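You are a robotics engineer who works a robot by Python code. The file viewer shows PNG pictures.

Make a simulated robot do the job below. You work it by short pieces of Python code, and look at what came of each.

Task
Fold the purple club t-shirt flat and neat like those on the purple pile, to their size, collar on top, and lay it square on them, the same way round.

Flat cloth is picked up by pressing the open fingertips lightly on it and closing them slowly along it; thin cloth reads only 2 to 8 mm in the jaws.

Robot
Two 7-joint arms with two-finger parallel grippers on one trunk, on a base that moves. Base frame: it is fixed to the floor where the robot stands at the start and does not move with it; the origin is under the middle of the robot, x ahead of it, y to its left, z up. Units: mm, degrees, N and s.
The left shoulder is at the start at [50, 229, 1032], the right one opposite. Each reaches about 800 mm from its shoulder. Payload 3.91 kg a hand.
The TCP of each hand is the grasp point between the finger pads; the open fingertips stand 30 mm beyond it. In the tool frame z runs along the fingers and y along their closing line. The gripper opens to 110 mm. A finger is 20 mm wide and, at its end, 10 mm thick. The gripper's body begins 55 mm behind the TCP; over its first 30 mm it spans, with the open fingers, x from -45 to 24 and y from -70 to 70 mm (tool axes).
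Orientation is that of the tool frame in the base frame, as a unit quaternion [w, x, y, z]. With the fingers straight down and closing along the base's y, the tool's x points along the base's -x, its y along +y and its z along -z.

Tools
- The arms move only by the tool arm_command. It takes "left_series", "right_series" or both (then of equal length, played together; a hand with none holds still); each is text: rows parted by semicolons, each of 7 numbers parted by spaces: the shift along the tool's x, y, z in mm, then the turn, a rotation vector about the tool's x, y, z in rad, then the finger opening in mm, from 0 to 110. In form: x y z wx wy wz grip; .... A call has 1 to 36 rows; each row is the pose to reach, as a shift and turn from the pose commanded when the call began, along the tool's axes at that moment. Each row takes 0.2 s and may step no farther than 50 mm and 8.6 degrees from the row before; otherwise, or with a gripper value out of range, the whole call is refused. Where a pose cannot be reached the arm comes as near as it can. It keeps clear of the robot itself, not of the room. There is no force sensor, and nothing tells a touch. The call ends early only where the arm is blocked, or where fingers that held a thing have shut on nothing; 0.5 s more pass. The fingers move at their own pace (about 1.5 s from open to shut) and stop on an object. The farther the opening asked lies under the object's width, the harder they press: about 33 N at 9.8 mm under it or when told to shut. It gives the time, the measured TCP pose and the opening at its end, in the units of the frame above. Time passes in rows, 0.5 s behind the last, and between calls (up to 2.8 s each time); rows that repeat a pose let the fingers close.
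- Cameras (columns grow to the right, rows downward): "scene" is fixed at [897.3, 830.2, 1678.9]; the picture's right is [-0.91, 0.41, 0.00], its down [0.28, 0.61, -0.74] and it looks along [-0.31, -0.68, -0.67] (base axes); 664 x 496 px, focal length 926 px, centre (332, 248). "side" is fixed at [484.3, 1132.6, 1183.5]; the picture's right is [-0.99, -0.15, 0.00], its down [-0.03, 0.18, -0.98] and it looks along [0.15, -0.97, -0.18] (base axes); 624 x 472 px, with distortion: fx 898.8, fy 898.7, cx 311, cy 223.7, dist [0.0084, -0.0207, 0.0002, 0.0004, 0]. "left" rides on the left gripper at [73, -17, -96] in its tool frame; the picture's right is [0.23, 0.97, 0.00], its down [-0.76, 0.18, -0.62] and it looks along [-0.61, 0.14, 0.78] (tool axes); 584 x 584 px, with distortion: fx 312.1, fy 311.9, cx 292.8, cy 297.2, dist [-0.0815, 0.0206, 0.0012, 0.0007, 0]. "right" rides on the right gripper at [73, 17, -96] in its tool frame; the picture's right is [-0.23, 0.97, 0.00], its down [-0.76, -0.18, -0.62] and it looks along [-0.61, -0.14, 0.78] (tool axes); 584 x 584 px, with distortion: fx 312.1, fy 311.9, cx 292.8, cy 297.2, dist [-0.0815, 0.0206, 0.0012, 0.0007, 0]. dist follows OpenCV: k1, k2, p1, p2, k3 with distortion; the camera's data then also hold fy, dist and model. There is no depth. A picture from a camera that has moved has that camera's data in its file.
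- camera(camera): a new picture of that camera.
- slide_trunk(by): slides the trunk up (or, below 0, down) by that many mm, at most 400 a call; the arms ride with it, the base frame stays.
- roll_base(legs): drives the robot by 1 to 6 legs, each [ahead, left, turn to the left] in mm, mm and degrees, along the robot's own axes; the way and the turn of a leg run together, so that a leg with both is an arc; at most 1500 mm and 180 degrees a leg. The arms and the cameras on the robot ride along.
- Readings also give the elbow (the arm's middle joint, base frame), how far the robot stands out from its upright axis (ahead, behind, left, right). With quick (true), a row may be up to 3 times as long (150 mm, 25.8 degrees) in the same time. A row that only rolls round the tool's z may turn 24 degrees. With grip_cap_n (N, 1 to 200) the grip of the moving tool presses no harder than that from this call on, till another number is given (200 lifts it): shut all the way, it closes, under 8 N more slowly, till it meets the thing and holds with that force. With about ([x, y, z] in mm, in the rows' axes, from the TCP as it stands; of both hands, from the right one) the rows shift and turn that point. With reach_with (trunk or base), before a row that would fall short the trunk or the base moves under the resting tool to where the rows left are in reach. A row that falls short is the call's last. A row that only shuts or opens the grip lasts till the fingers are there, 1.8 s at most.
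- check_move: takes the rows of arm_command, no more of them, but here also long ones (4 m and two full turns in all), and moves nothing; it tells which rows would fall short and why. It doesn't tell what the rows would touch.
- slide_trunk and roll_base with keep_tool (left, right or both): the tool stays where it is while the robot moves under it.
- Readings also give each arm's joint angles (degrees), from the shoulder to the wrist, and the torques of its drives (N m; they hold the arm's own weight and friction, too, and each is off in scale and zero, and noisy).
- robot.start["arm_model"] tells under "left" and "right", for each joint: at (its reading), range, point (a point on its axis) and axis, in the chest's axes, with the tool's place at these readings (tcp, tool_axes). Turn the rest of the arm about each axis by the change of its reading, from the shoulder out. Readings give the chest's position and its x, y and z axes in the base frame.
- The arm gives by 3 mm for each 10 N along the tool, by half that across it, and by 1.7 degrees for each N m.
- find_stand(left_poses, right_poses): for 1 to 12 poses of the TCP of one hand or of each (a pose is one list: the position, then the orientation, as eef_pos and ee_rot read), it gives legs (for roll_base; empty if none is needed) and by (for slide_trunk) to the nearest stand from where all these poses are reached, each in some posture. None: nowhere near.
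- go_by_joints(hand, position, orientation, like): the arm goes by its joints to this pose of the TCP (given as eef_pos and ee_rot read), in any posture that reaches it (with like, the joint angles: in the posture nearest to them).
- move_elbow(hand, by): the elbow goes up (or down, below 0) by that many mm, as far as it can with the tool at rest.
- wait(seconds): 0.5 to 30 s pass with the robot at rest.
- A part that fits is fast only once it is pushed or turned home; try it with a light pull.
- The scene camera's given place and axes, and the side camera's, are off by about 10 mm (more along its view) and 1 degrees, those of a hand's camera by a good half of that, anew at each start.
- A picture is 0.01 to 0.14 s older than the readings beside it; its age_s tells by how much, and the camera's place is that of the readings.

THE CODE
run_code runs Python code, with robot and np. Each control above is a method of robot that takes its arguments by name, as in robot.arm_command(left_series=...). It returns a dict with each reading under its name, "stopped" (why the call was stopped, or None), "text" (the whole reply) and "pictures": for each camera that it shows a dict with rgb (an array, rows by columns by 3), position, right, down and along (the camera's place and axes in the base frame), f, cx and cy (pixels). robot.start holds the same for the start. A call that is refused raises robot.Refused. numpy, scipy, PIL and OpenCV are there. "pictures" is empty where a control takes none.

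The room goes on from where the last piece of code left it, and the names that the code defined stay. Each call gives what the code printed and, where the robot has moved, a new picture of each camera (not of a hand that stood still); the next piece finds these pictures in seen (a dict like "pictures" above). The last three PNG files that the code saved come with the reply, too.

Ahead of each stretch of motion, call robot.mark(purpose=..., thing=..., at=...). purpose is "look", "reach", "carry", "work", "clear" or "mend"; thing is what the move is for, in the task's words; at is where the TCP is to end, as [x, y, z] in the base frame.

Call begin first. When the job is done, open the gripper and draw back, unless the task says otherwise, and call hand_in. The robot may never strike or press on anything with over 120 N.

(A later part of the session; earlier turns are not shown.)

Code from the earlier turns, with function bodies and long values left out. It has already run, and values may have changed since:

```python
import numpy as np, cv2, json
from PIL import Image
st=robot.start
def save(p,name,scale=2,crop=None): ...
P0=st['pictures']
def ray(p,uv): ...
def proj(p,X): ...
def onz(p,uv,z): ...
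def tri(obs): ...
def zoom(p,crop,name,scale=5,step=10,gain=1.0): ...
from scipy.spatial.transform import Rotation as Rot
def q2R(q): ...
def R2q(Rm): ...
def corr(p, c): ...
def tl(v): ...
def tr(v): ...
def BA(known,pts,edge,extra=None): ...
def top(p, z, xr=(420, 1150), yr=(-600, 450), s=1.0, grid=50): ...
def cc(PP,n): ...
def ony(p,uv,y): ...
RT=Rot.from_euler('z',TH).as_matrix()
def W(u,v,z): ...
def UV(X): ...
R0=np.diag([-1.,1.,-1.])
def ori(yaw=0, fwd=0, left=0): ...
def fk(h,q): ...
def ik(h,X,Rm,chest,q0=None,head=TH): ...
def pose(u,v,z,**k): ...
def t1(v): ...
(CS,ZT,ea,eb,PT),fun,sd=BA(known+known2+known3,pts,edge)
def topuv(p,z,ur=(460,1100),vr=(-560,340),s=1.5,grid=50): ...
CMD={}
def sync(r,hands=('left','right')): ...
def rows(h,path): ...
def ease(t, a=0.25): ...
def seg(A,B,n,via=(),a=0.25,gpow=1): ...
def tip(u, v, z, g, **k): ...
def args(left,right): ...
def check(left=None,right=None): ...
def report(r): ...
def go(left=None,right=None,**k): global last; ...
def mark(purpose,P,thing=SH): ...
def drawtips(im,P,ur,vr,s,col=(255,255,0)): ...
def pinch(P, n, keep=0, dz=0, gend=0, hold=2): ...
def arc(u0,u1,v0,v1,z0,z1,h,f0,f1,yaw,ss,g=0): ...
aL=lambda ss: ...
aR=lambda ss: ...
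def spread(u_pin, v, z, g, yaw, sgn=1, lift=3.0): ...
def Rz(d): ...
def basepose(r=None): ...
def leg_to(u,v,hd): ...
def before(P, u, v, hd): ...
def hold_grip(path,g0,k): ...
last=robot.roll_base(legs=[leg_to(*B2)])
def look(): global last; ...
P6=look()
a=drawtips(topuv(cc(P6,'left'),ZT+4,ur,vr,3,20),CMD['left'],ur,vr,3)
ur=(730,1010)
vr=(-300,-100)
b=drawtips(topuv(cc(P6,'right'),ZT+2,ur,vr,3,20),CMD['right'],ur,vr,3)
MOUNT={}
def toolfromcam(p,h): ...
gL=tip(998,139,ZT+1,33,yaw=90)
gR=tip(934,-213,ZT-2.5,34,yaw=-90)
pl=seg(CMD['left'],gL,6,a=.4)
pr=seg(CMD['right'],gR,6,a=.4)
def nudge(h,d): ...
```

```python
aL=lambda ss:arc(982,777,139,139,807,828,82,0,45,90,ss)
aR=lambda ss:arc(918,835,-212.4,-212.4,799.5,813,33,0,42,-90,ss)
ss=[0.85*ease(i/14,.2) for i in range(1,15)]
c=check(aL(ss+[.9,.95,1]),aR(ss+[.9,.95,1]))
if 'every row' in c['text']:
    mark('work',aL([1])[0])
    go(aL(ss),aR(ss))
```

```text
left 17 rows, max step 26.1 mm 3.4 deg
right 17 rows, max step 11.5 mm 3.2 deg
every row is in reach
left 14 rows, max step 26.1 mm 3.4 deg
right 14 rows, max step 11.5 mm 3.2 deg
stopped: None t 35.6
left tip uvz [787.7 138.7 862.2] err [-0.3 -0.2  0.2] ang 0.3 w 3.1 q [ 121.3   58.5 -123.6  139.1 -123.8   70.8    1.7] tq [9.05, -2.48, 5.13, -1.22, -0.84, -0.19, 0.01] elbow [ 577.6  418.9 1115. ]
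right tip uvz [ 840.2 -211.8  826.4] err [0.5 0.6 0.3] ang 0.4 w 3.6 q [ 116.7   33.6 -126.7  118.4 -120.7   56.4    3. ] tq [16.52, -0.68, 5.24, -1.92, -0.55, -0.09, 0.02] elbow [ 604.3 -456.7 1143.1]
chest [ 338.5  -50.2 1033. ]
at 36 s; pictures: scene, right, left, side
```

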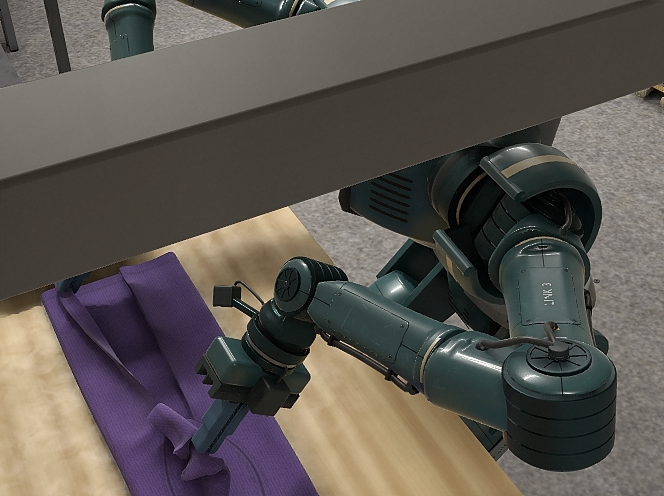

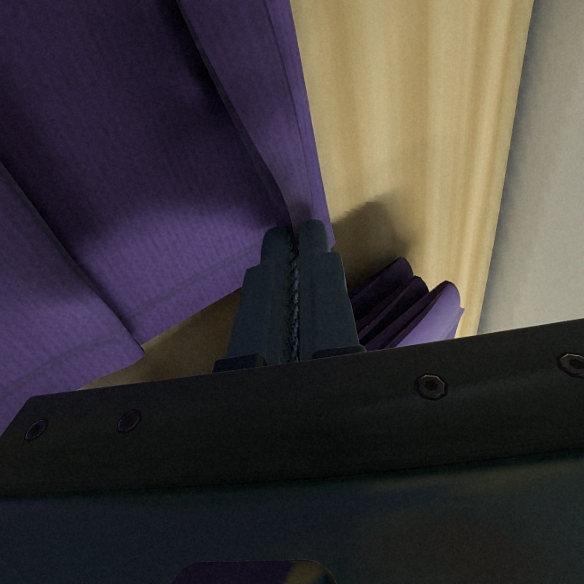

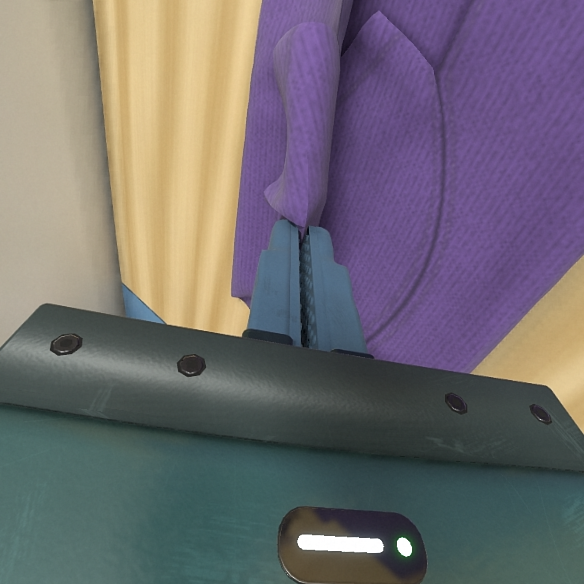

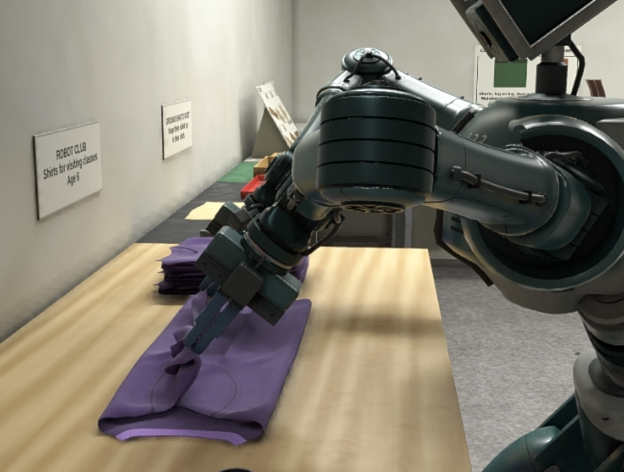

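```python
P7=dict(seen)
zoom(P7['side'],(90,270,320,460),'z1.png',6,gain=1.4)
ur=(640,940);vr=(-280,300)
Image.fromarray(np.vstack([topuv(cc(P7,'scene'),ZT+10,ur,vr,2.2,20),topuv(cc(P7,'left'),ZT+10,ur,vr,2.2,20)])).save('t1.png')
```

```text
at 36 s; pictures: z1.png, t1.png
```

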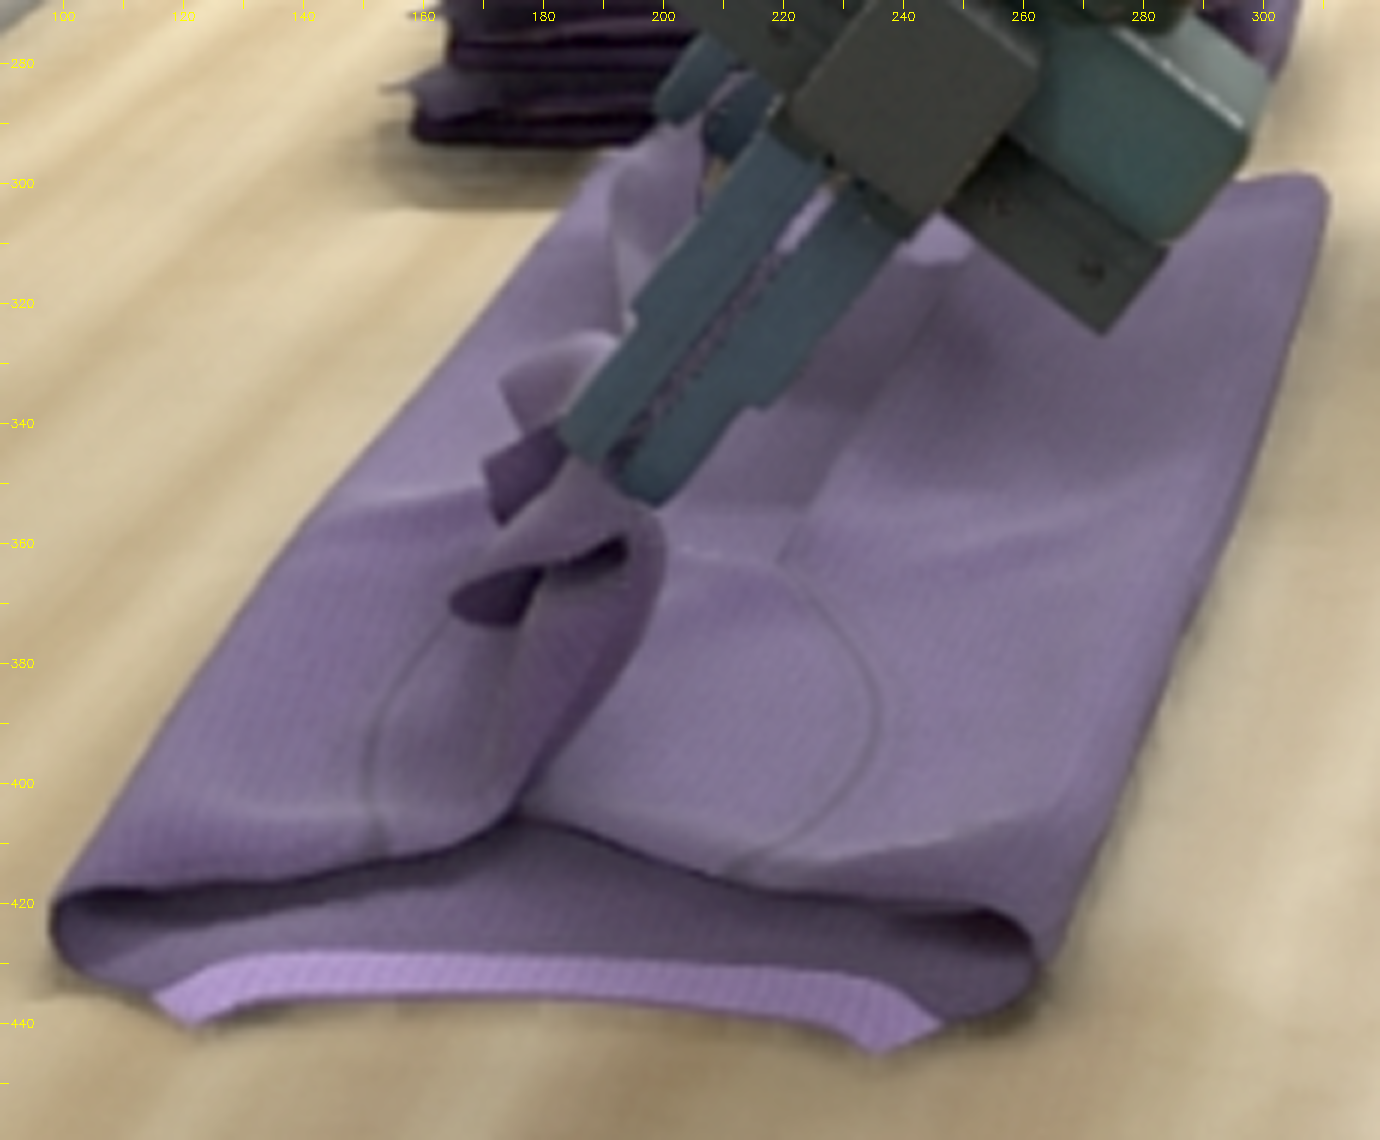

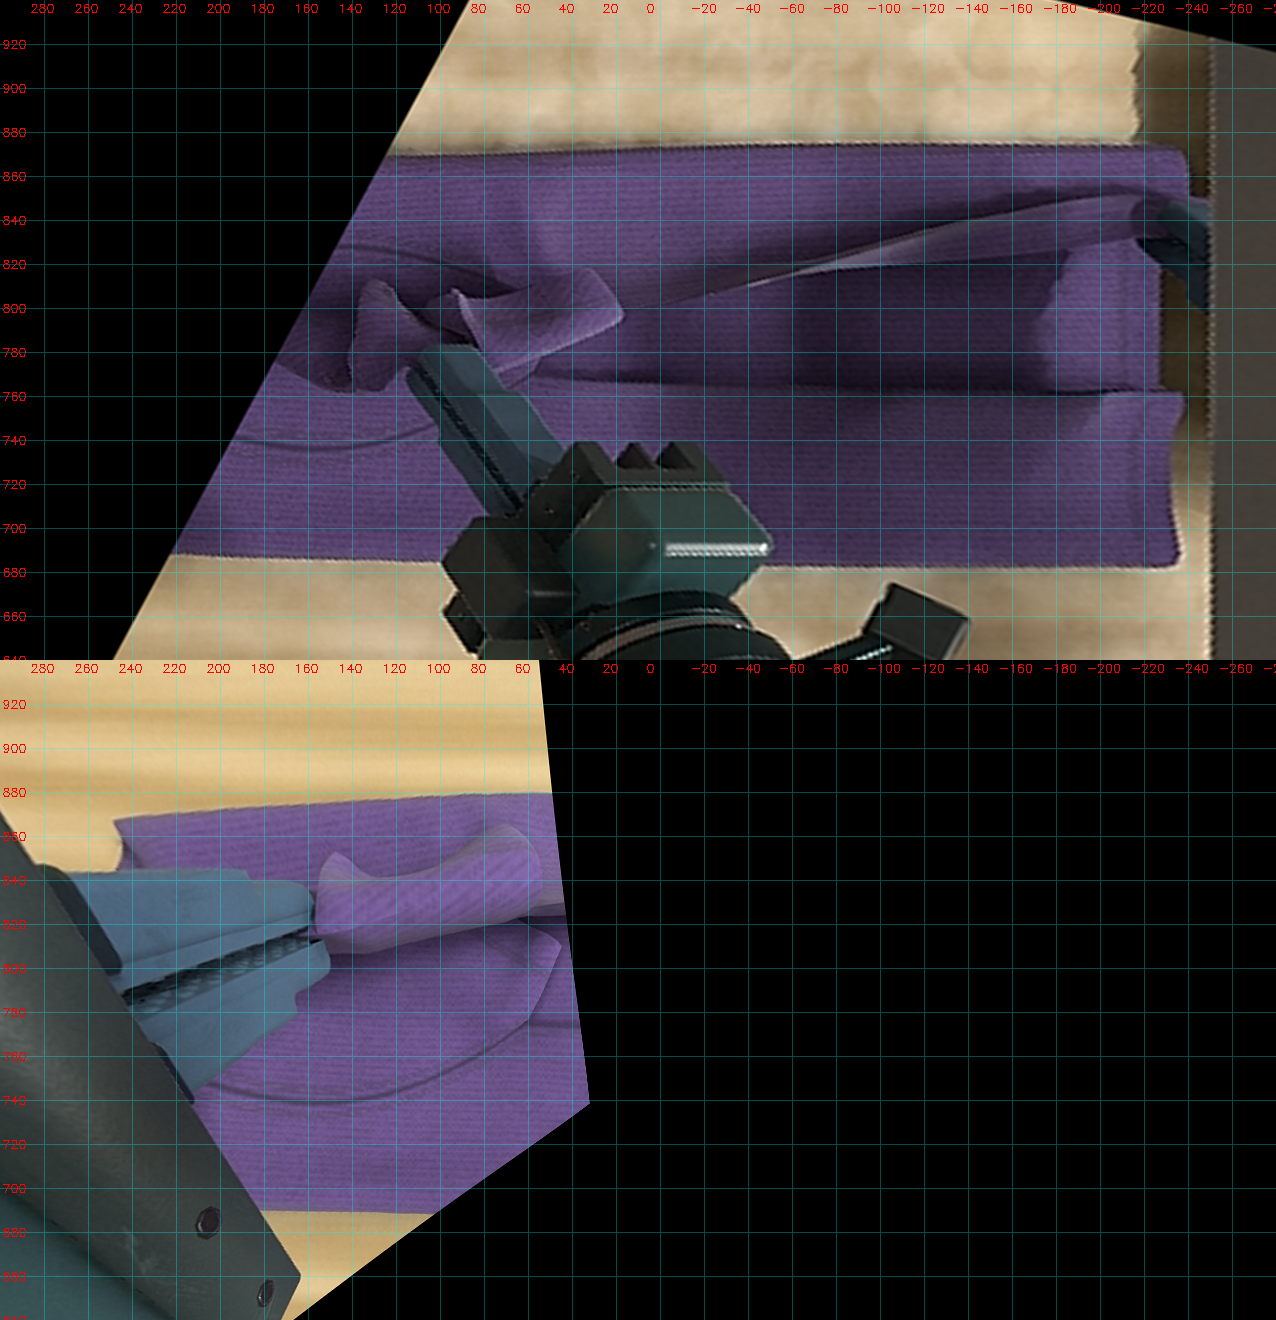

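```python
eL=tip(776,139,830,0,yaw=90,fwd=37);eR=tip(830,-212.4,814,0,yaw=-90,fwd=42)
oL=tip(771,139,837,26,yaw=90,fwd=35);oR=tip(825,-212.4,822,24,yaw=-90,fwd=42)
uL=tip(800,139,895,14,yaw=90,fwd=-3);uR=tip(830,-214,880,14,yaw=-90,fwd=-3)
pl0=seg(CMD['left'],eL,4,via=[W(755,139,870)],a=.3);pr0=seg(CMD['right'],eR,4,a=.3)
pl=seg(eL,oL,3,a=0)+hold_grip(seg(oL,uL,8,via=[W(745,139,910)]),26,4);pr=seg(eR,oR,3,a=0)+hold_grip(seg(oR,uR,8,via=[W(775,-213,890)]),24,4)
c=check(pl0+pl,pr0+pr)
if 'every row' in c['text']:
    mark('work',eL);go(pl0,pr0)
    mark('clear',uL);go(pl,pr)
```

```text
left 15 rows, max step 15.5 mm 6.3 deg
right 15 rows, max step 14.6 mm 7.5 deg
every row is in reach
left 4 rows, max step 12.7 mm 0.4 deg
right 4 rows, max step 6.5 mm 2.2 deg
stopped: None t 36.9
left tip uvz [776.5 138.6 829.8] err [ 0.5 -0.4 -0.3] ang 0.3 w 3.1 q [ 116.4   58.3 -125.6  140.6 -130.3   70.6    5.5] tq [8.22, -1.03, 4.9, -0.01, -0.98, 0.02, 0.1] elbow [ 584.6  418.5 1100.2]
right tip uvz [ 830.8 -211.5  814.1] err [0.8 0.9 0.1] ang 0.1 w 3.8 q [ 112.5   35.1 -126.6  123.5 -134.9   60.9   12.2] tq [17.38, -0.63, 5.59, -1.19, -0.57, 0.01, -0.06] elbow [ 607.6 -464.3 1121.9]
chest [ 338.3  -50.1 1032.2]
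left 11 rows, max step 15.5 mm 6.3 deg
right 11 rows, max step 14.6 mm 7.5 deg
stopped: None t 39.8
left tip uvz [799.8 138.8 895.3] err [-0.2 -0.1  0.3] ang 0.2 w 13.7 q [ 119.7   46.  -114.2  101.6  -68.2   85.9  -36.2] tq [11.76, -1.41, 6.04, -1.74, -0.35, -0.21, 0.1] elbow [ 620.9  370.4 1138. ]
right tip uvz [ 830.3 -212.8  880. ] err [0.2 1.2 0. ] ang 0.3 w 13.7 q [ 114.9   25.9 -114.9   84.4  -64.1   81.7  -42.7] tq [20.31, -0.22, 5.3, -2.88, -0.15, -0.13, -0.08] elbow [ 627.  -419.4 1145. ]
chest [ 338.2  -50.1 1032.2]
at 40 s; pictures: scene, right, left, side
```

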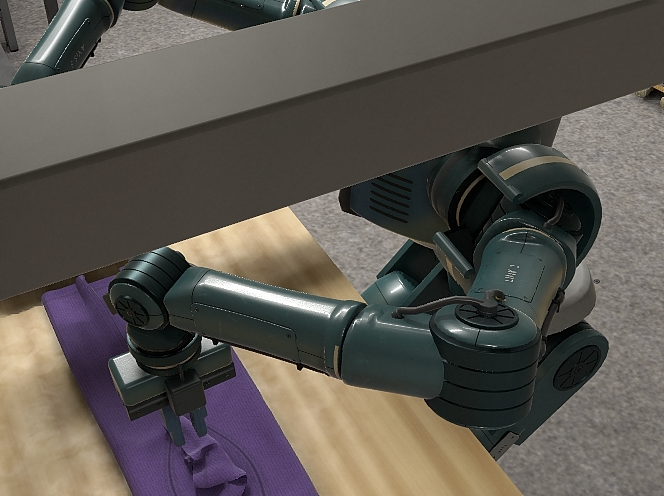

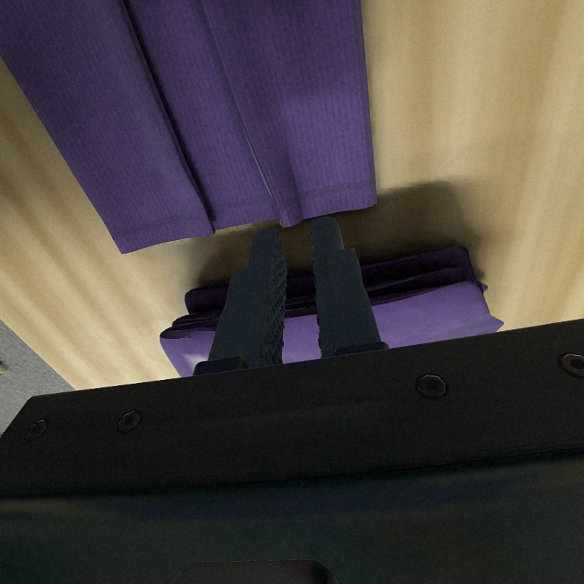

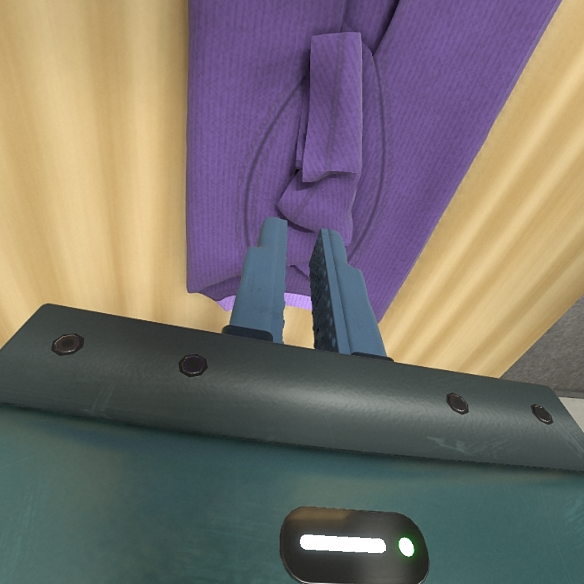

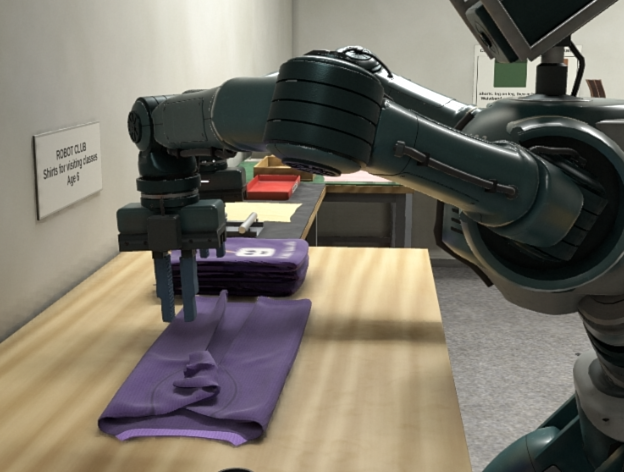

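```python
P8=dict(seen)
zoom(P8['side'],(90,270,320,460),'z1.png',6,gain=1.4)
ur=(660,900)
a=topuv(cc(P8,'left'),ZT+28,ur,(0,280),3,20)
b=topuv(cc(P8,'right'),ZT+8,ur,(-260,-80),3,20)
Image.fromarray(np.hstack([a,b])).save('t1.png')
zoom(P8['scene'],(140,400,280,496),'z2.png',8,gain=1.4)
```

```text
at 40 s; pictures: z1.png, t1.png, z2.png
```

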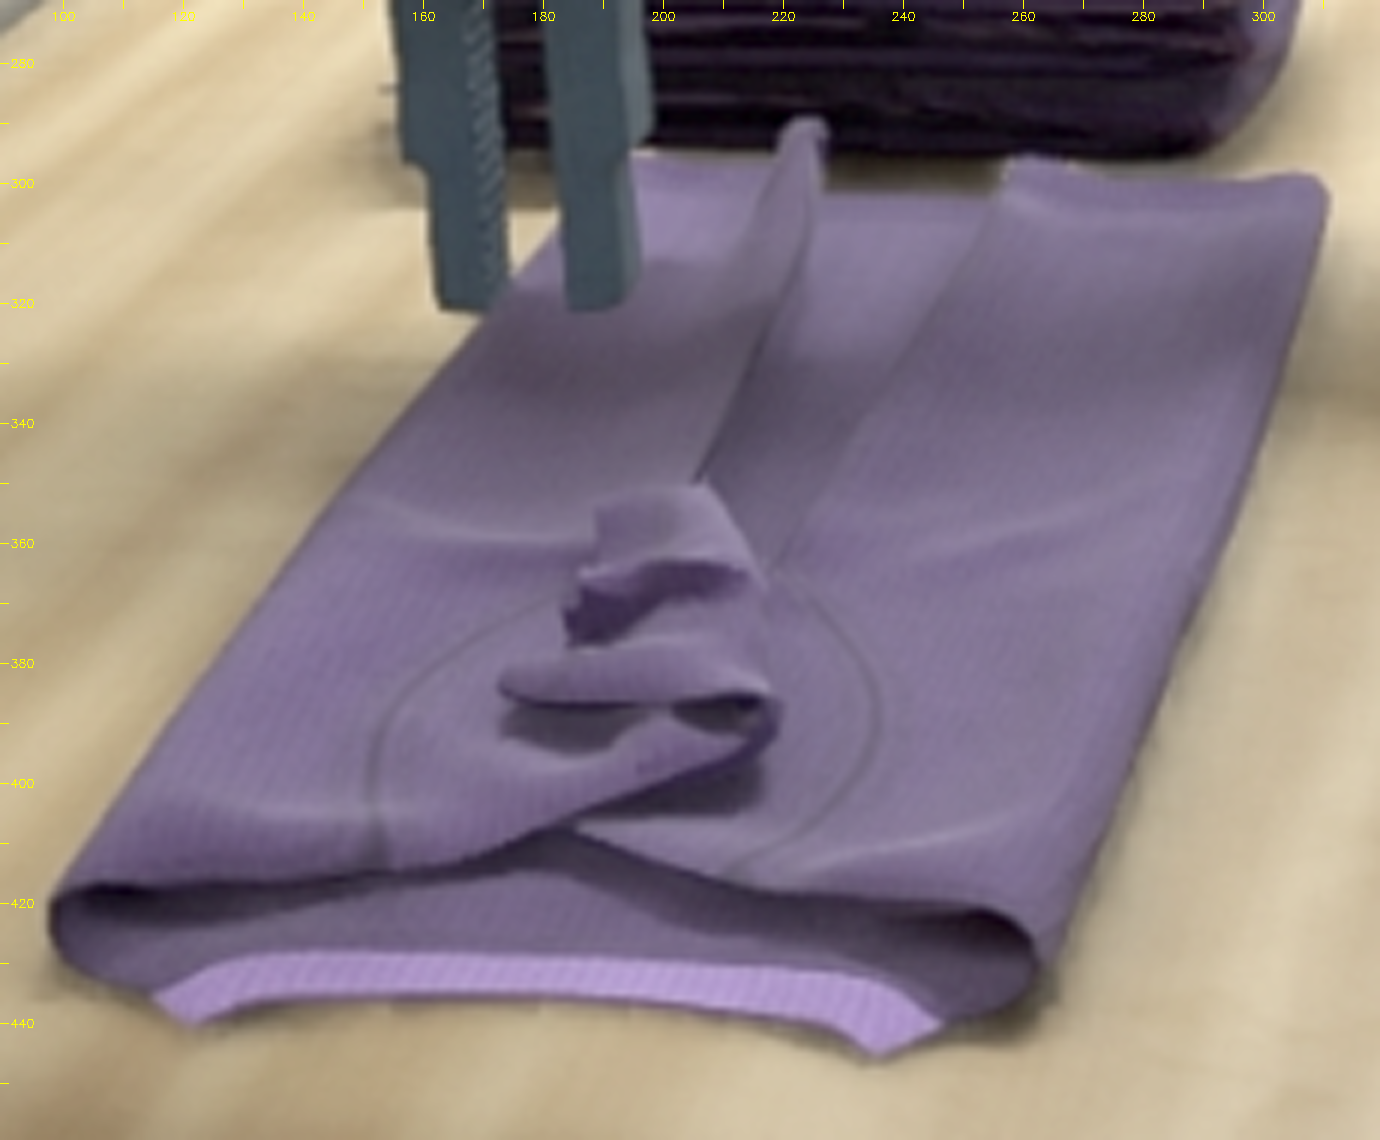

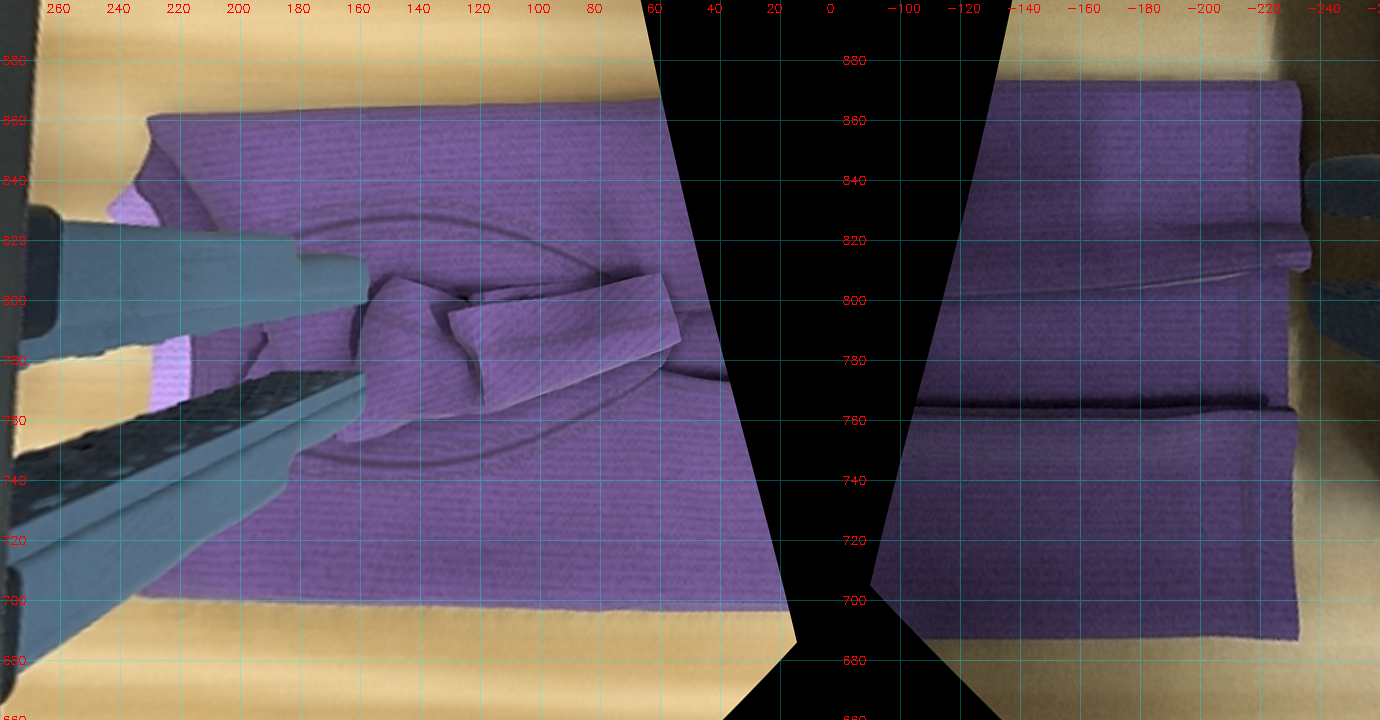

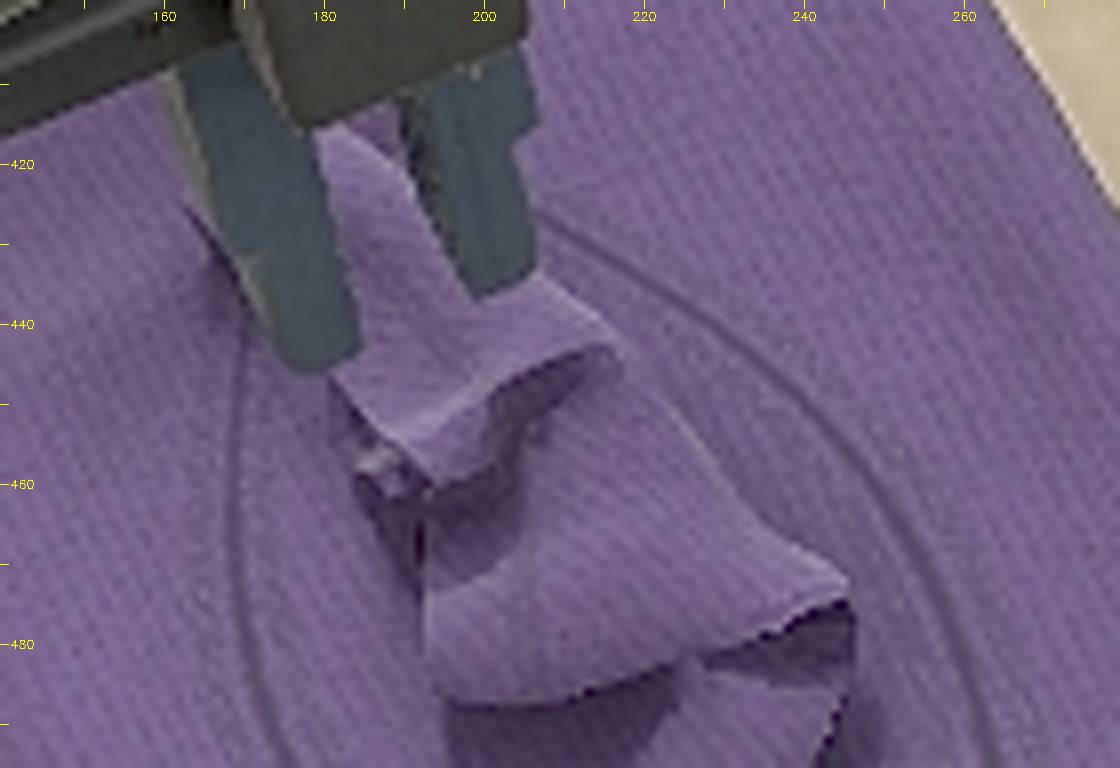

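```python
sL=spread(842,132,811,8,90,-1,3.);sR=spread(851,-219,803,8,-90,-1,2.5)
pl=seg(CMD['left'],sL,6,via=[W(838,132,915)],a=.3,gpow=1.6);pr=seg(CMD['right'],sR,6,via=[W(842,-219,880)],a=.3,gpow=1.6)
n=11
pl+=[spread(842,132,811,8+102*i/n,90,-1,3+2*min(1,i/3)) for i in range(1,n+1)];pr+=[spread(851,-219,803,8+56*i/n,-90,-1,2.5+.5*i/n) for i in range(1,n+1)]
# the pinning finger lifts, the stroking finger brushes on to the sleeve's tip
def brush(u_mov,v,z,g,yaw,raise_):
    a=np.arcsin(raise_/(g+10));return tip(u_mov+(g/2+5)*np.cos(a),v,z+(g/2+5)*np.sin(a),g,yaw=yaw,fwd=np.degrees(a))
pl+=[brush(721,132,818,110,90,5),brush(712,133,818,110,90,14),brush(698,135,818,110,90,18),brush(684,137,820,110,90,18),brush(675,138,832,110,90,18),brush(675,138,855,110,90,12),brush(680,138,875,110,90,6)]
eR=pr[-1];pr+=seg(eR,(eR[0]+[0,0,70],eR[1],eR[2]),7)
mark('work',pl[-1])
go(pl,pr)
```

```text
left 24 rows, max step 24.6 mm 4.8 deg
right 24 rows, max step 19.3 mm 1.7 deg
stopped: None t 45.2
left tip uvz [739.6 138.  878.2] err [-0.5  0.1  0.2] ang 0.4 w 109.8 q [ 123.7   54.1 -116.1  121.8  -75.4   80.5  -23.8] tq [9.14, -2.52, 5.37, -1.65, -0.44, -0.26, 0.08] elbow [ 588.3  403.1 1133.8]
right tip uvz [ 815.1 -218.5  875. ] err [0.9 0.6 0.5] ang 0.3 w 64.3 q [ 116.6   28.3 -116.5   90.   -64.8   79.4  -40.7] tq [19.06, -0.71, 5.46, -3.03, -0.19, -0.17, -0.04] elbow [ 618.1 -430.8 1149.9]
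chest [ 338.3  -50.  1032. ]
at 45 s; pictures: scene, right, left, side
```

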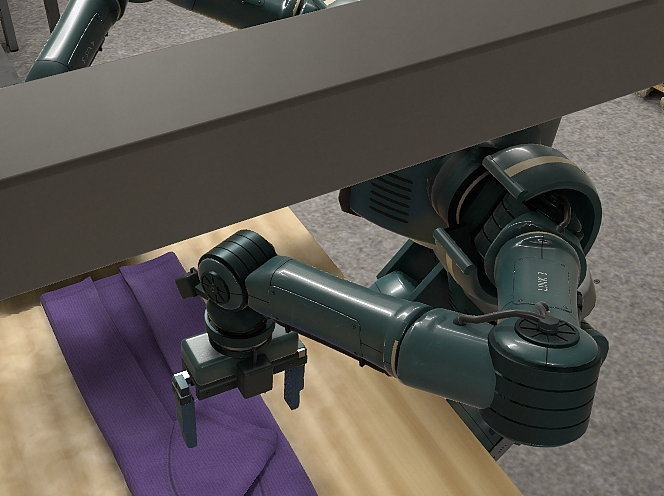

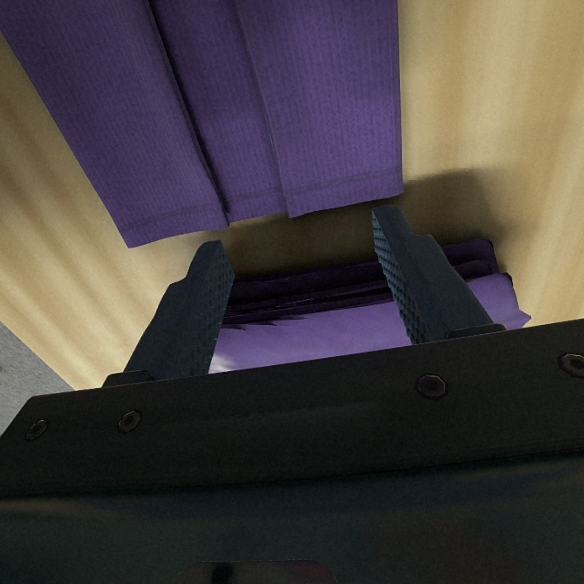

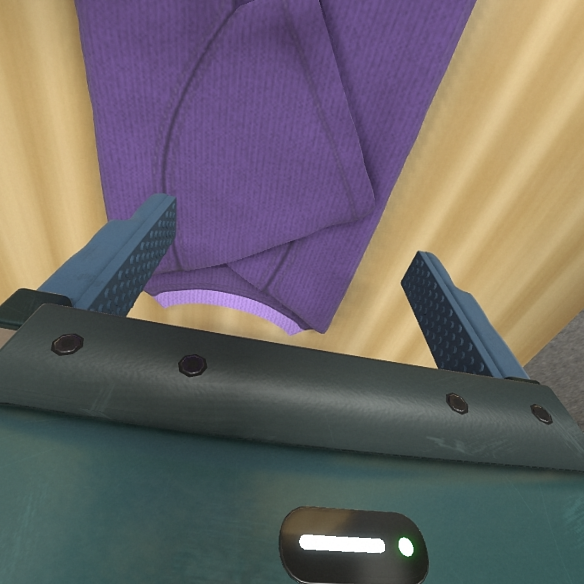

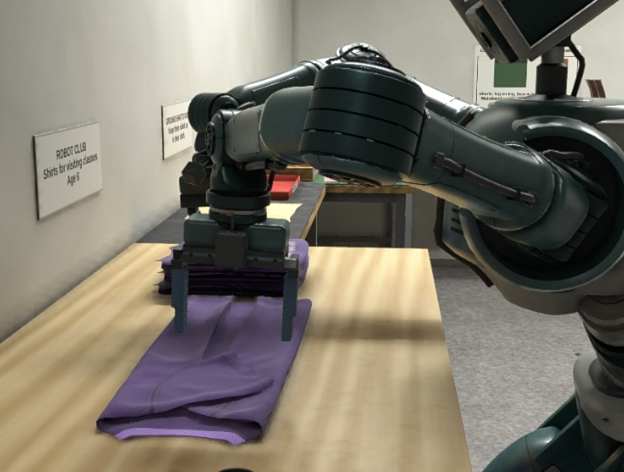

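```python
P9=dict(seen)
zoom(P9['side'],(90,270,320,460),'z1.png',6,gain=1.4)
ur=(650,900)
a=topuv(cc(P9,'left'),ZT+10,ur,(0,300),2.7,20)
b=topuv(cc(P9,'right'),ZT+6,ur,(-280,-80),2.7,20)
c=topuv(cc(P9,'scene'),ZT+10,ur,(-260,240),2.7,20)
Image.fromarray(np.vstack([np.hstack([a,b]),c])).save('t1.png')
```

```text
at 45 s; pictures: z1.png, t1.png
```

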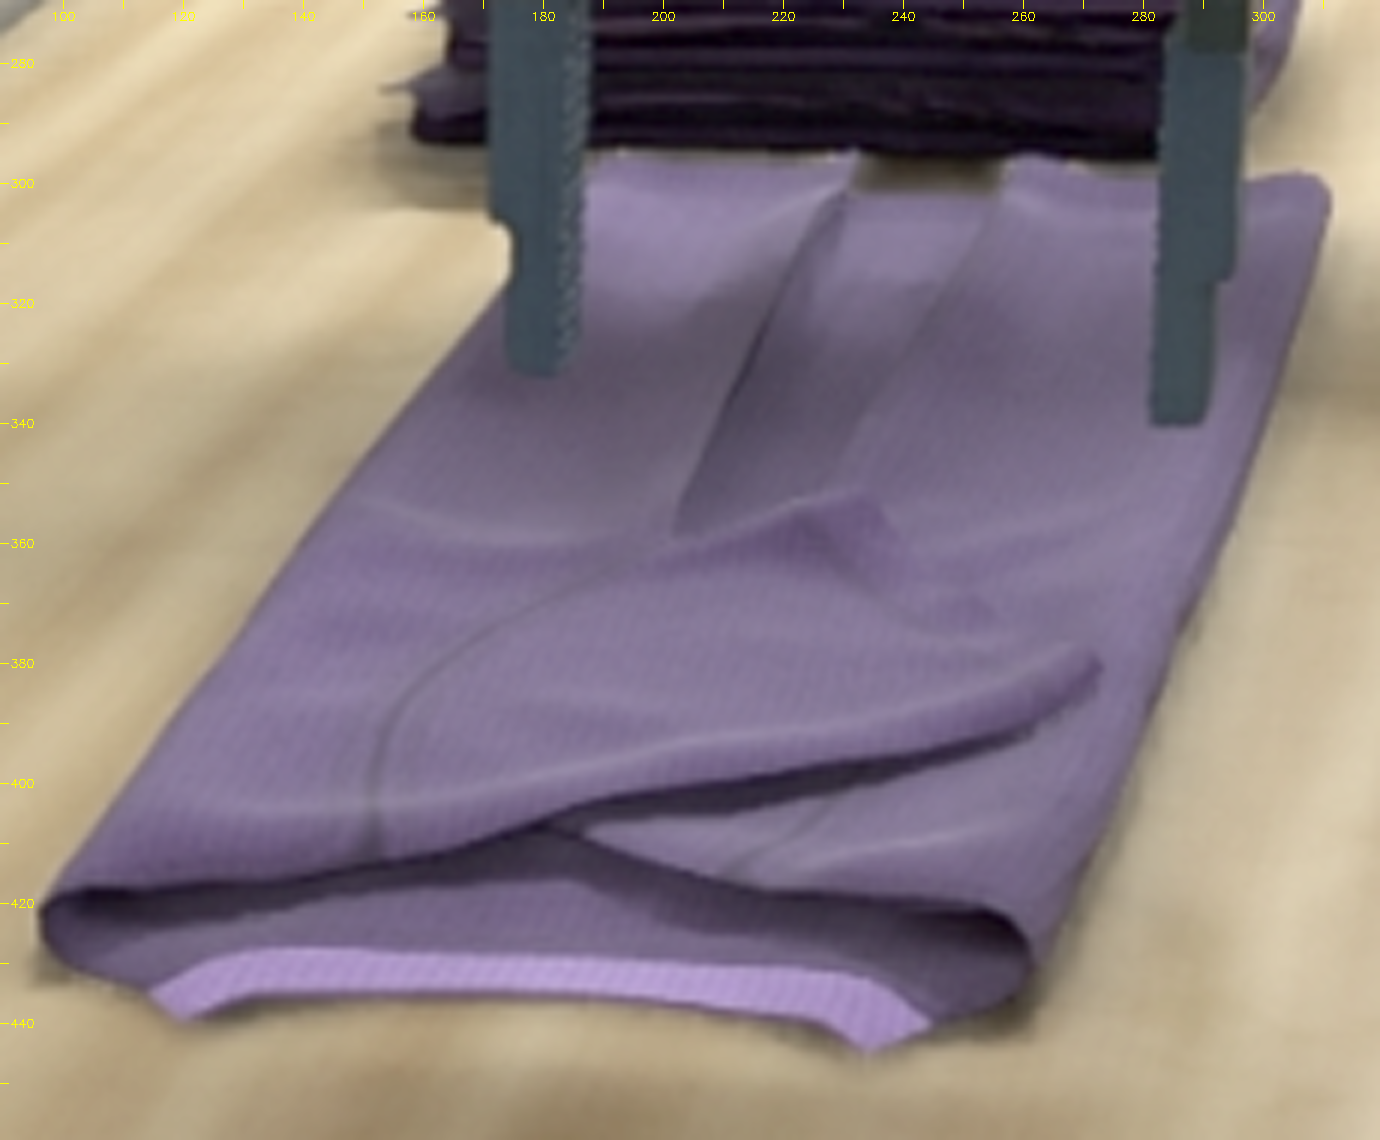

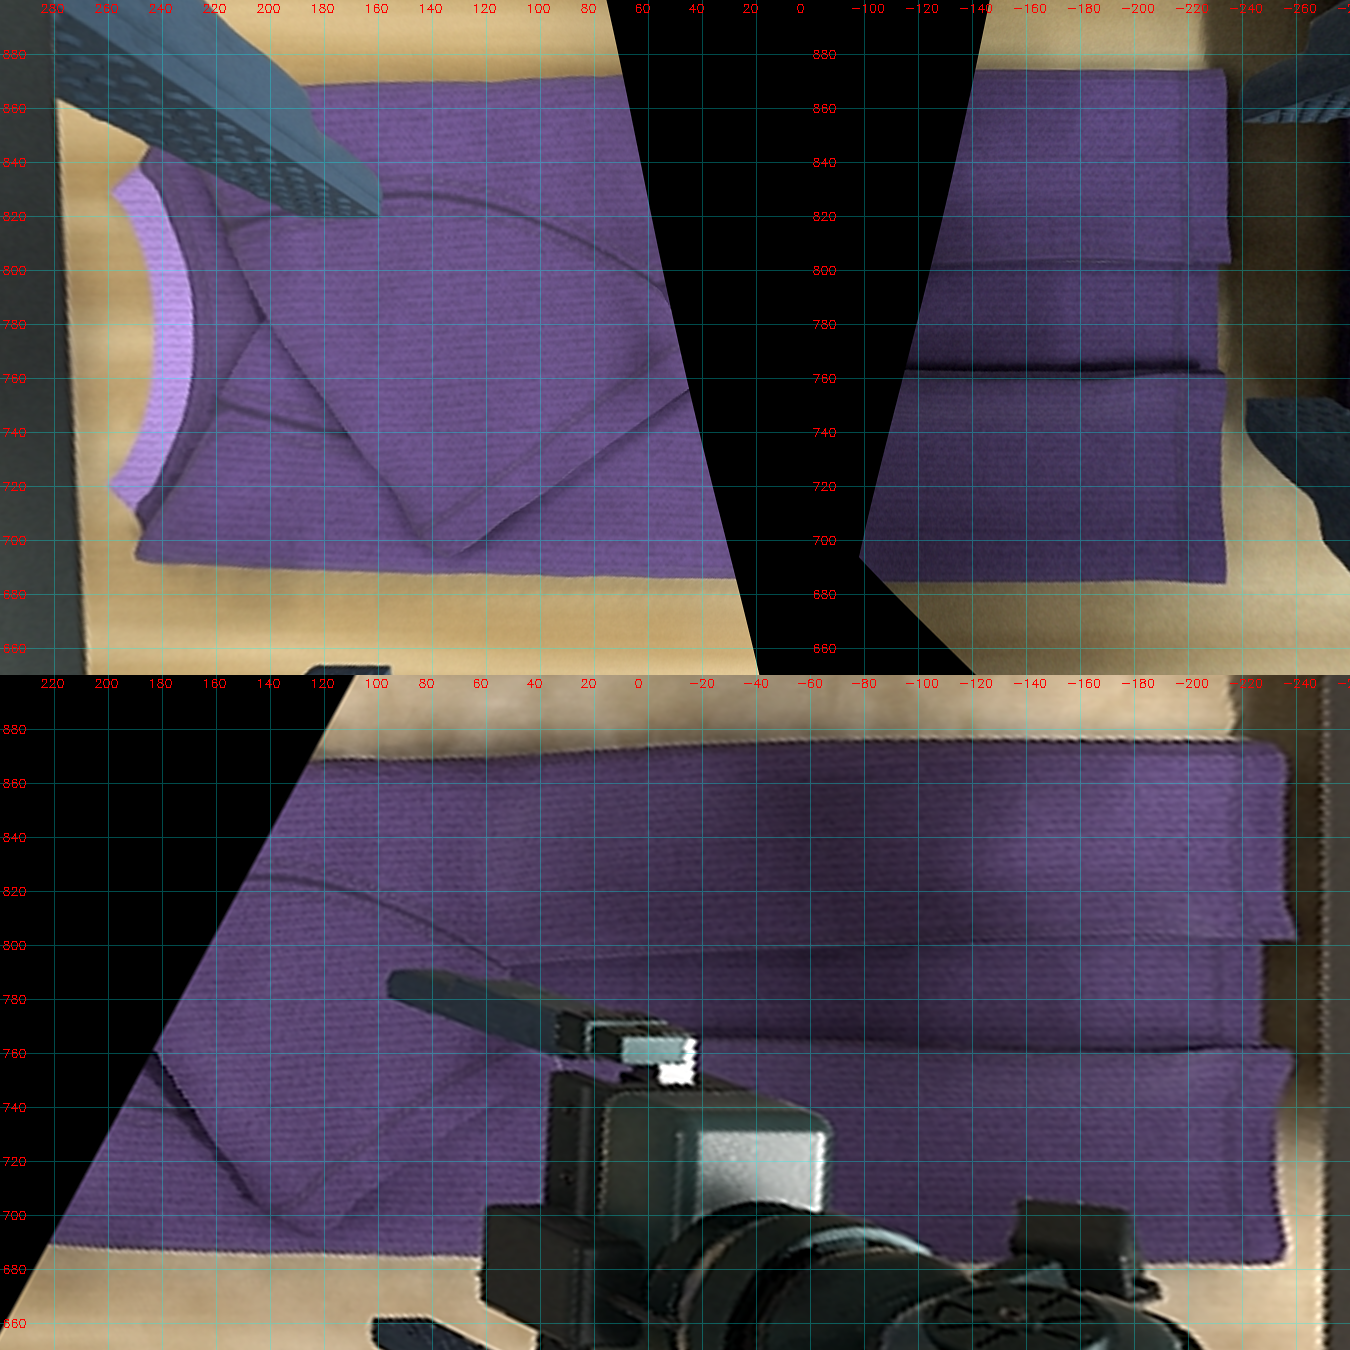

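```python
def Rx(d): return Rot.from_euler('x',d,degrees=True).as_matrix()
def Ry(d): return Rot.from_euler('y',d,degrees=True).as_matrix()
def pair(u,v,z,g,psi=0,pitch=0,half=68,splay=(15,15),yaws=(0,180)):
    # two-hand frame: at psi=0 the hands stand along u (left far), closing along v; pitch>0 swings the fingers toward +v
    F=RT@Rz(psi)@Rx(pitch);out=[]
    for sg,s,y in zip((1,-1),splay,yaws):
        Rm=F@Ry(sg*s)@Rz(y)@R0
        out.append((W(u,v,z)+F[:,0]*sg*half-30*Rm[:,2],Rm,float(g)))
    return out
def segd(a,b,c,d):
    t=np.linspace(0,1,12)[:,None];A=a+(b-a)*t;B=c+(d-c)*t
    return np.linalg.norm(A[:,None]-B[None],axis=2).min()
def caps(h,q,chest,hd):
    X,Rm,p,_=fk(h,q);Rc=Rz(4.5+hd);f=lambda x:chest+Rc@x
    cam=X+Rm@MOUNT[h][0]
    return [(f(p[3]),f(p[5]),48),(f(p[5]),f(X-100*Rm[:,2]),45),(f(cam),f(X+Rm@np.array([20,0,-130.])),20),(f(X+Rm@np.array([-10,-45,-75.])),f(X+Rm@np.array([-10,45,-75.])),35)]
def trial(seq,q0=None,show=True):
    q=dict(q0 or {h:np.array(last[h+'_joint angles']) for h in('left','right')})
    for name,(bu,bv,hd),PP in seq:
        ch=W(bu,bv,1032);s=name;cp={}
        for h,P in zip(('left','right'),PP):
            q[h],e=ik(h,P[0],P[1],ch,q[h],np.radians(4.5+hd));cp[h]=caps(h,q[h],ch,hd)
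            s+=' | '+h[0]+' '+str(q[h].round(0).astype(int))+' e%.0f elb z%.0f'%(e,cp[h][0][0][2])
        gap=min(segd(a,b,c,d)-r1-r2 for a,b,r1 in cp['left'] for c,d,r2 in cp['right'])
        if show: print(s,'gap %.0f'%gap)
    return q
for lab,kw,q7 in[('inward',dict(splay=(14,14),yaws=(0,180),half=72),(-120,50)),('mixed',dict(splay=(4,6),yaws=(180,180),half=72),(60,50)),('outward',dict(splay=(0,0),yaws=(180,0),half=72),(60,-120))]:
    print(lab)
    q0={h:np.array(last[h+'_joint angles']) for h in('left','right')};q0['left'][6],q0['right'][6]=q7
    b1=(315,-110,-12);b2=(315,130,-12);b3=(315,30,-12);b4=(280,-363,0)
    trial([('hem',b1,pair(779,-210,806,30,**kw)),('up',b1,pair(779,-100,960,0,pitch=-12,**kw)),('over',b2,pair(779,140,960,0,pitch=-12,**kw)),('down',b2,pair(779,230,830,0,pitch=-35,**kw)),
      ('fold',b3,pair(779,35,806,40,pitch=12,**kw)),('lift',b3,pair(779,60,1080,0,pitch=0,psi=10,**kw)),('mid',(290,-170,-6),pair(820,-150,1085,0,pitch=-15,psi=45,**kw)),
      ('hang',b4,pair(950,-363,1040,0,pitch=-25,psi=90,**kw)),('lay',b4,pair(743,-363,868,0,pitch=-55,psi=90,**kw))],q0)
```

```text
inward
hem | l [  95   -1 -108   42  -62   91 -128] e0 elb z1055 | r [ 112   17 -115  115  -92   64   85] e0 elb z1139 gap 23
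up | l [ 110   26 -100   65  -55   96 -129] e0 elb z1127 | r [125  -7 -98  89 -70  89  77] e0 elb z1206 gap 23
over | l [ 110   26 -100   65  -55   96 -129] e0 elb z1127 | r [125  -7 -98  89 -70  89  77] e0 elb z1206 gap 23
down | l [  92   52  -98   80  -51   75 -152] e0 elb z1036 | r [  88  -21  -90   81 -111  111   79] e68 elb z1021 gap 60
fold | l [ 100   11 -114   57  -65   95 -124] e0 elb z1075 | r [  74   10  -78  108 -115   90   83] e0 elb z950 gap 23
lift | l [ 127   14 -118   45  -41  113 -128] e0 elb z1209 | r [110  -5 -62  80 -87 113  67] e0 elb z1148 gap 23
mid | l [ 128   19 -118   48  -37   93 -104] e0 elb z1208 | r [110   6 -67  78 -94 111  18] e0 elb z1147 gap 23
hang | l [ 125    8 -128   46  -43   65  -65] e0 elb z1199 | r [103  11 -69  47 -99  87 -57] e0 elb z1107 gap 23
lay | l [ 100   41 -110  137 -153   73   16] e0 elb z1067 | r [  66   42  -76  137 -158   84   -9] e0 elb z936 gap 23
mixed
hem | l [ 100    4 -111   58  -67   81   62] e0 elb z1078 | r [ 113   15 -116  108  -80   64   75] e0 elb z1142 gap 30
up | l [ 114   30 -102   77  -60   87   57] e0 elb z1141 | r [ 126   -9 -101   81  -62   91   71] e0 elb z1206 gap 30
over | l [ 114   30 -102   77  -60   87   57] e0 elb z1141 | r [ 126   -9 -101   81  -62   91   71] e0 elb z1206 gap 30
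down | l [  96   58 -102   91  -56   63   34] e0 elb z1046 | r [  89  -21  -90   76 -102  110   79] e73 elb z1029 gap 49
fold | l [ 104   14 -117   71  -70   86   63] e0 elb z1098 | r [  76    9  -78  102 -105   89   79] e0 elb z962 gap 30
lift | l [ 126   20 -105   58  -56  109   61] e0 elb z1204 | r [114  -6 -67  71 -78 113  63] e0 elb z1163 gap 30
mid | l [ 126   22 -106   57  -56   92   86] e0 elb z1200 | r [115   2 -74  68 -89 113  15] e0 elb z1170 gap 30
hang | l [ 120    5 -114   42  -65   76  123] e0 elb z1180 | r [107   8 -79  43 -98  88 -55] e0 elb z1128 gap 30
lay | l [  63   32  -73  134 -162  101  170] e0 elb z914 | r [  78   36  -87  135 -156   93    1] e0 elb z977 gap 30
outward
hem | l [ 101    5 -112   63  -70   77   66] e0 elb z1086 | r [ 111   14 -115  102  -73   68 -112] e0 elb z1134 gap 32
up | l [ 116   32 -103   81  -63   84   60] e0 elb z1146 | r [ 124  -10 -102   75  -57   94 -112] e0 elb z1198 gap 24
over | l [ 116   32 -103   81  -63   84   60] e0 elb z1146 | r [ 124  -10 -102   75  -57   94 -112] e0 elb z1198 gap 24
down | l [  97   60 -104   95  -60   58   37] e0 elb z1049 | r [  90  -21  -90   73  -97  110 -101] e77 elb z1032 gap 73
fold | l [ 106   15 -118   75  -73   83   66] e0 elb z1106 | r [  77    8  -78   96  -98   89 -105] e0 elb z968 gap 33
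lift | l [ 128   22 -106   63  -58  106   63] e0 elb z1209 | r [ 117   -8  -72   64  -70  113 -121] e0 elb z1176 gap 30
mid | l [ 127   22 -107   60  -59   91   88] e0 elb z1206 | r [ 120   -2  -83   60  -81  113 -168] e0 elb z1191 gap 48
hang | l [ 120    2 -115   39  -67   78  124] e0 elb z1179 | r [ 142    5 -145   89  -94   33 -170] e120 elb z1264 gap 61
lay | l [ 150    4 -145  116  -76   32  170] e102 elb z1292 | r [ 135    5 -138  132 -135   64 -128] e0 elb z1240 gap 54
at 45 s; pictures: none, as the robot has not moved
```

```python
KW=dict(splay=(16,16),yaws=(0,180),half=72)
q0={h:np.array(last[h+'_joint angles']) for h in('left','right')};q0['left'][6],q0['right'][6]=(-120,50)
for hd,bu,bv in[(-4,338,-150),(-8,330,-130),(-4,338,-120)]:
    b1=(bu,bv,hd);b2=(bu,bv+280,hd);print(b1)
    trial([('hem',b1,pair(779,-210,806,30,pitch=0,**KW)),('up',b1,pair(779,-120,930,0,pitch=-12,**KW)),('down',b2,pair(779,225,830,0,pitch=-20,**KW)),
       ('down30',b2,pair(779,225,830,0,pitch=-30,**KW)),('fold',b2,pair(779,35,806,40,pitch=12,**KW))],q0)
```

```text
(338, -150, -4)
hem | l [  95   -5 -107   43  -61   92 -131] e0 elb z1054 | r [ 112   19 -113  123  -98   68  101] e0 elb z1136 gap 33
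up | l [ 106   18  -99   63  -55   95 -132] e0 elb z1113 | r [122  -2 -98 100 -75  90  92] e0 elb z1193 gap 33
down | l [  96   33 -101   74  -58   83 -142] e0 elb z1056 | r [ 107  -21 -104   83  -85   94   94] e0 elb z1111 gap 33
down30 | l [  92   38  -97   75  -53   80 -148] e0 elb z1039 | r [  92  -21  -94   80 -102  113   90] e18 elb z1040 gap 35
fold | l [  88  -21  -90   21  -88  106 -132] e13 elb z1023 | r [  79   41  -83  131 -112   83   87] e0 elb z986 gap 23
(330, -130, -8)
hem | l [  95   -3 -108   42  -61   92 -129] e0 elb z1053 | r [ 112   19 -114  121  -97   66   95] e0 elb z1136 gap 33
up | l [ 107   21 -100   64  -55   95 -130] e0 elb z1113 | r [122  -2 -99  99 -75  88  87] e0 elb z1195 gap 33
down | l [  96   37 -101   76  -58   82 -139] e0 elb z1057 | r [ 106  -21 -103   83  -88   95   90] e0 elb z1104 gap 33
down30 | l [  92   41  -98   77  -53   78 -146] e0 elb z1040 | r [  91  -21  -93   81 -105  113   86] e19 elb z1035 gap 36
fold | l [  88  -21  -90   16  -88  106 -133] e14 elb z1024 | r [  77   39  -80  127 -111   82   80] e0 elb z978 gap 23
(338, -120, -4)
hem | l [  93  -13 -107   32  -62   95 -133] e0 elb z1044 | r [ 112   26 -114  127  -99   68   98] e0 elb z1132 gap 33
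up | l [ 105   14  -98   60  -55   95 -131] e0 elb z1111 | r [123   4 -99 105 -75  89  91] e0 elb z1197 gap 33
down | l [  95   29  -99   73  -58   83 -139] e0 elb z1054 | r [ 113  -17 -108   90  -80   88   95] e0 elb z1141 gap 33
down30 | l [  91   34  -96   74  -54   79 -145] e0 elb z1036 | r [ 100  -21 -102   82  -91  107   91] e0 elb z1079 gap 33
fold | l [  88  -21  -90   25  -86  103 -128] e29 elb z1025 | r [  92   47  -96  133 -107   72   86] e0 elb z1037 gap 16
at 45 s; pictures: none, as the robot has not moved
```

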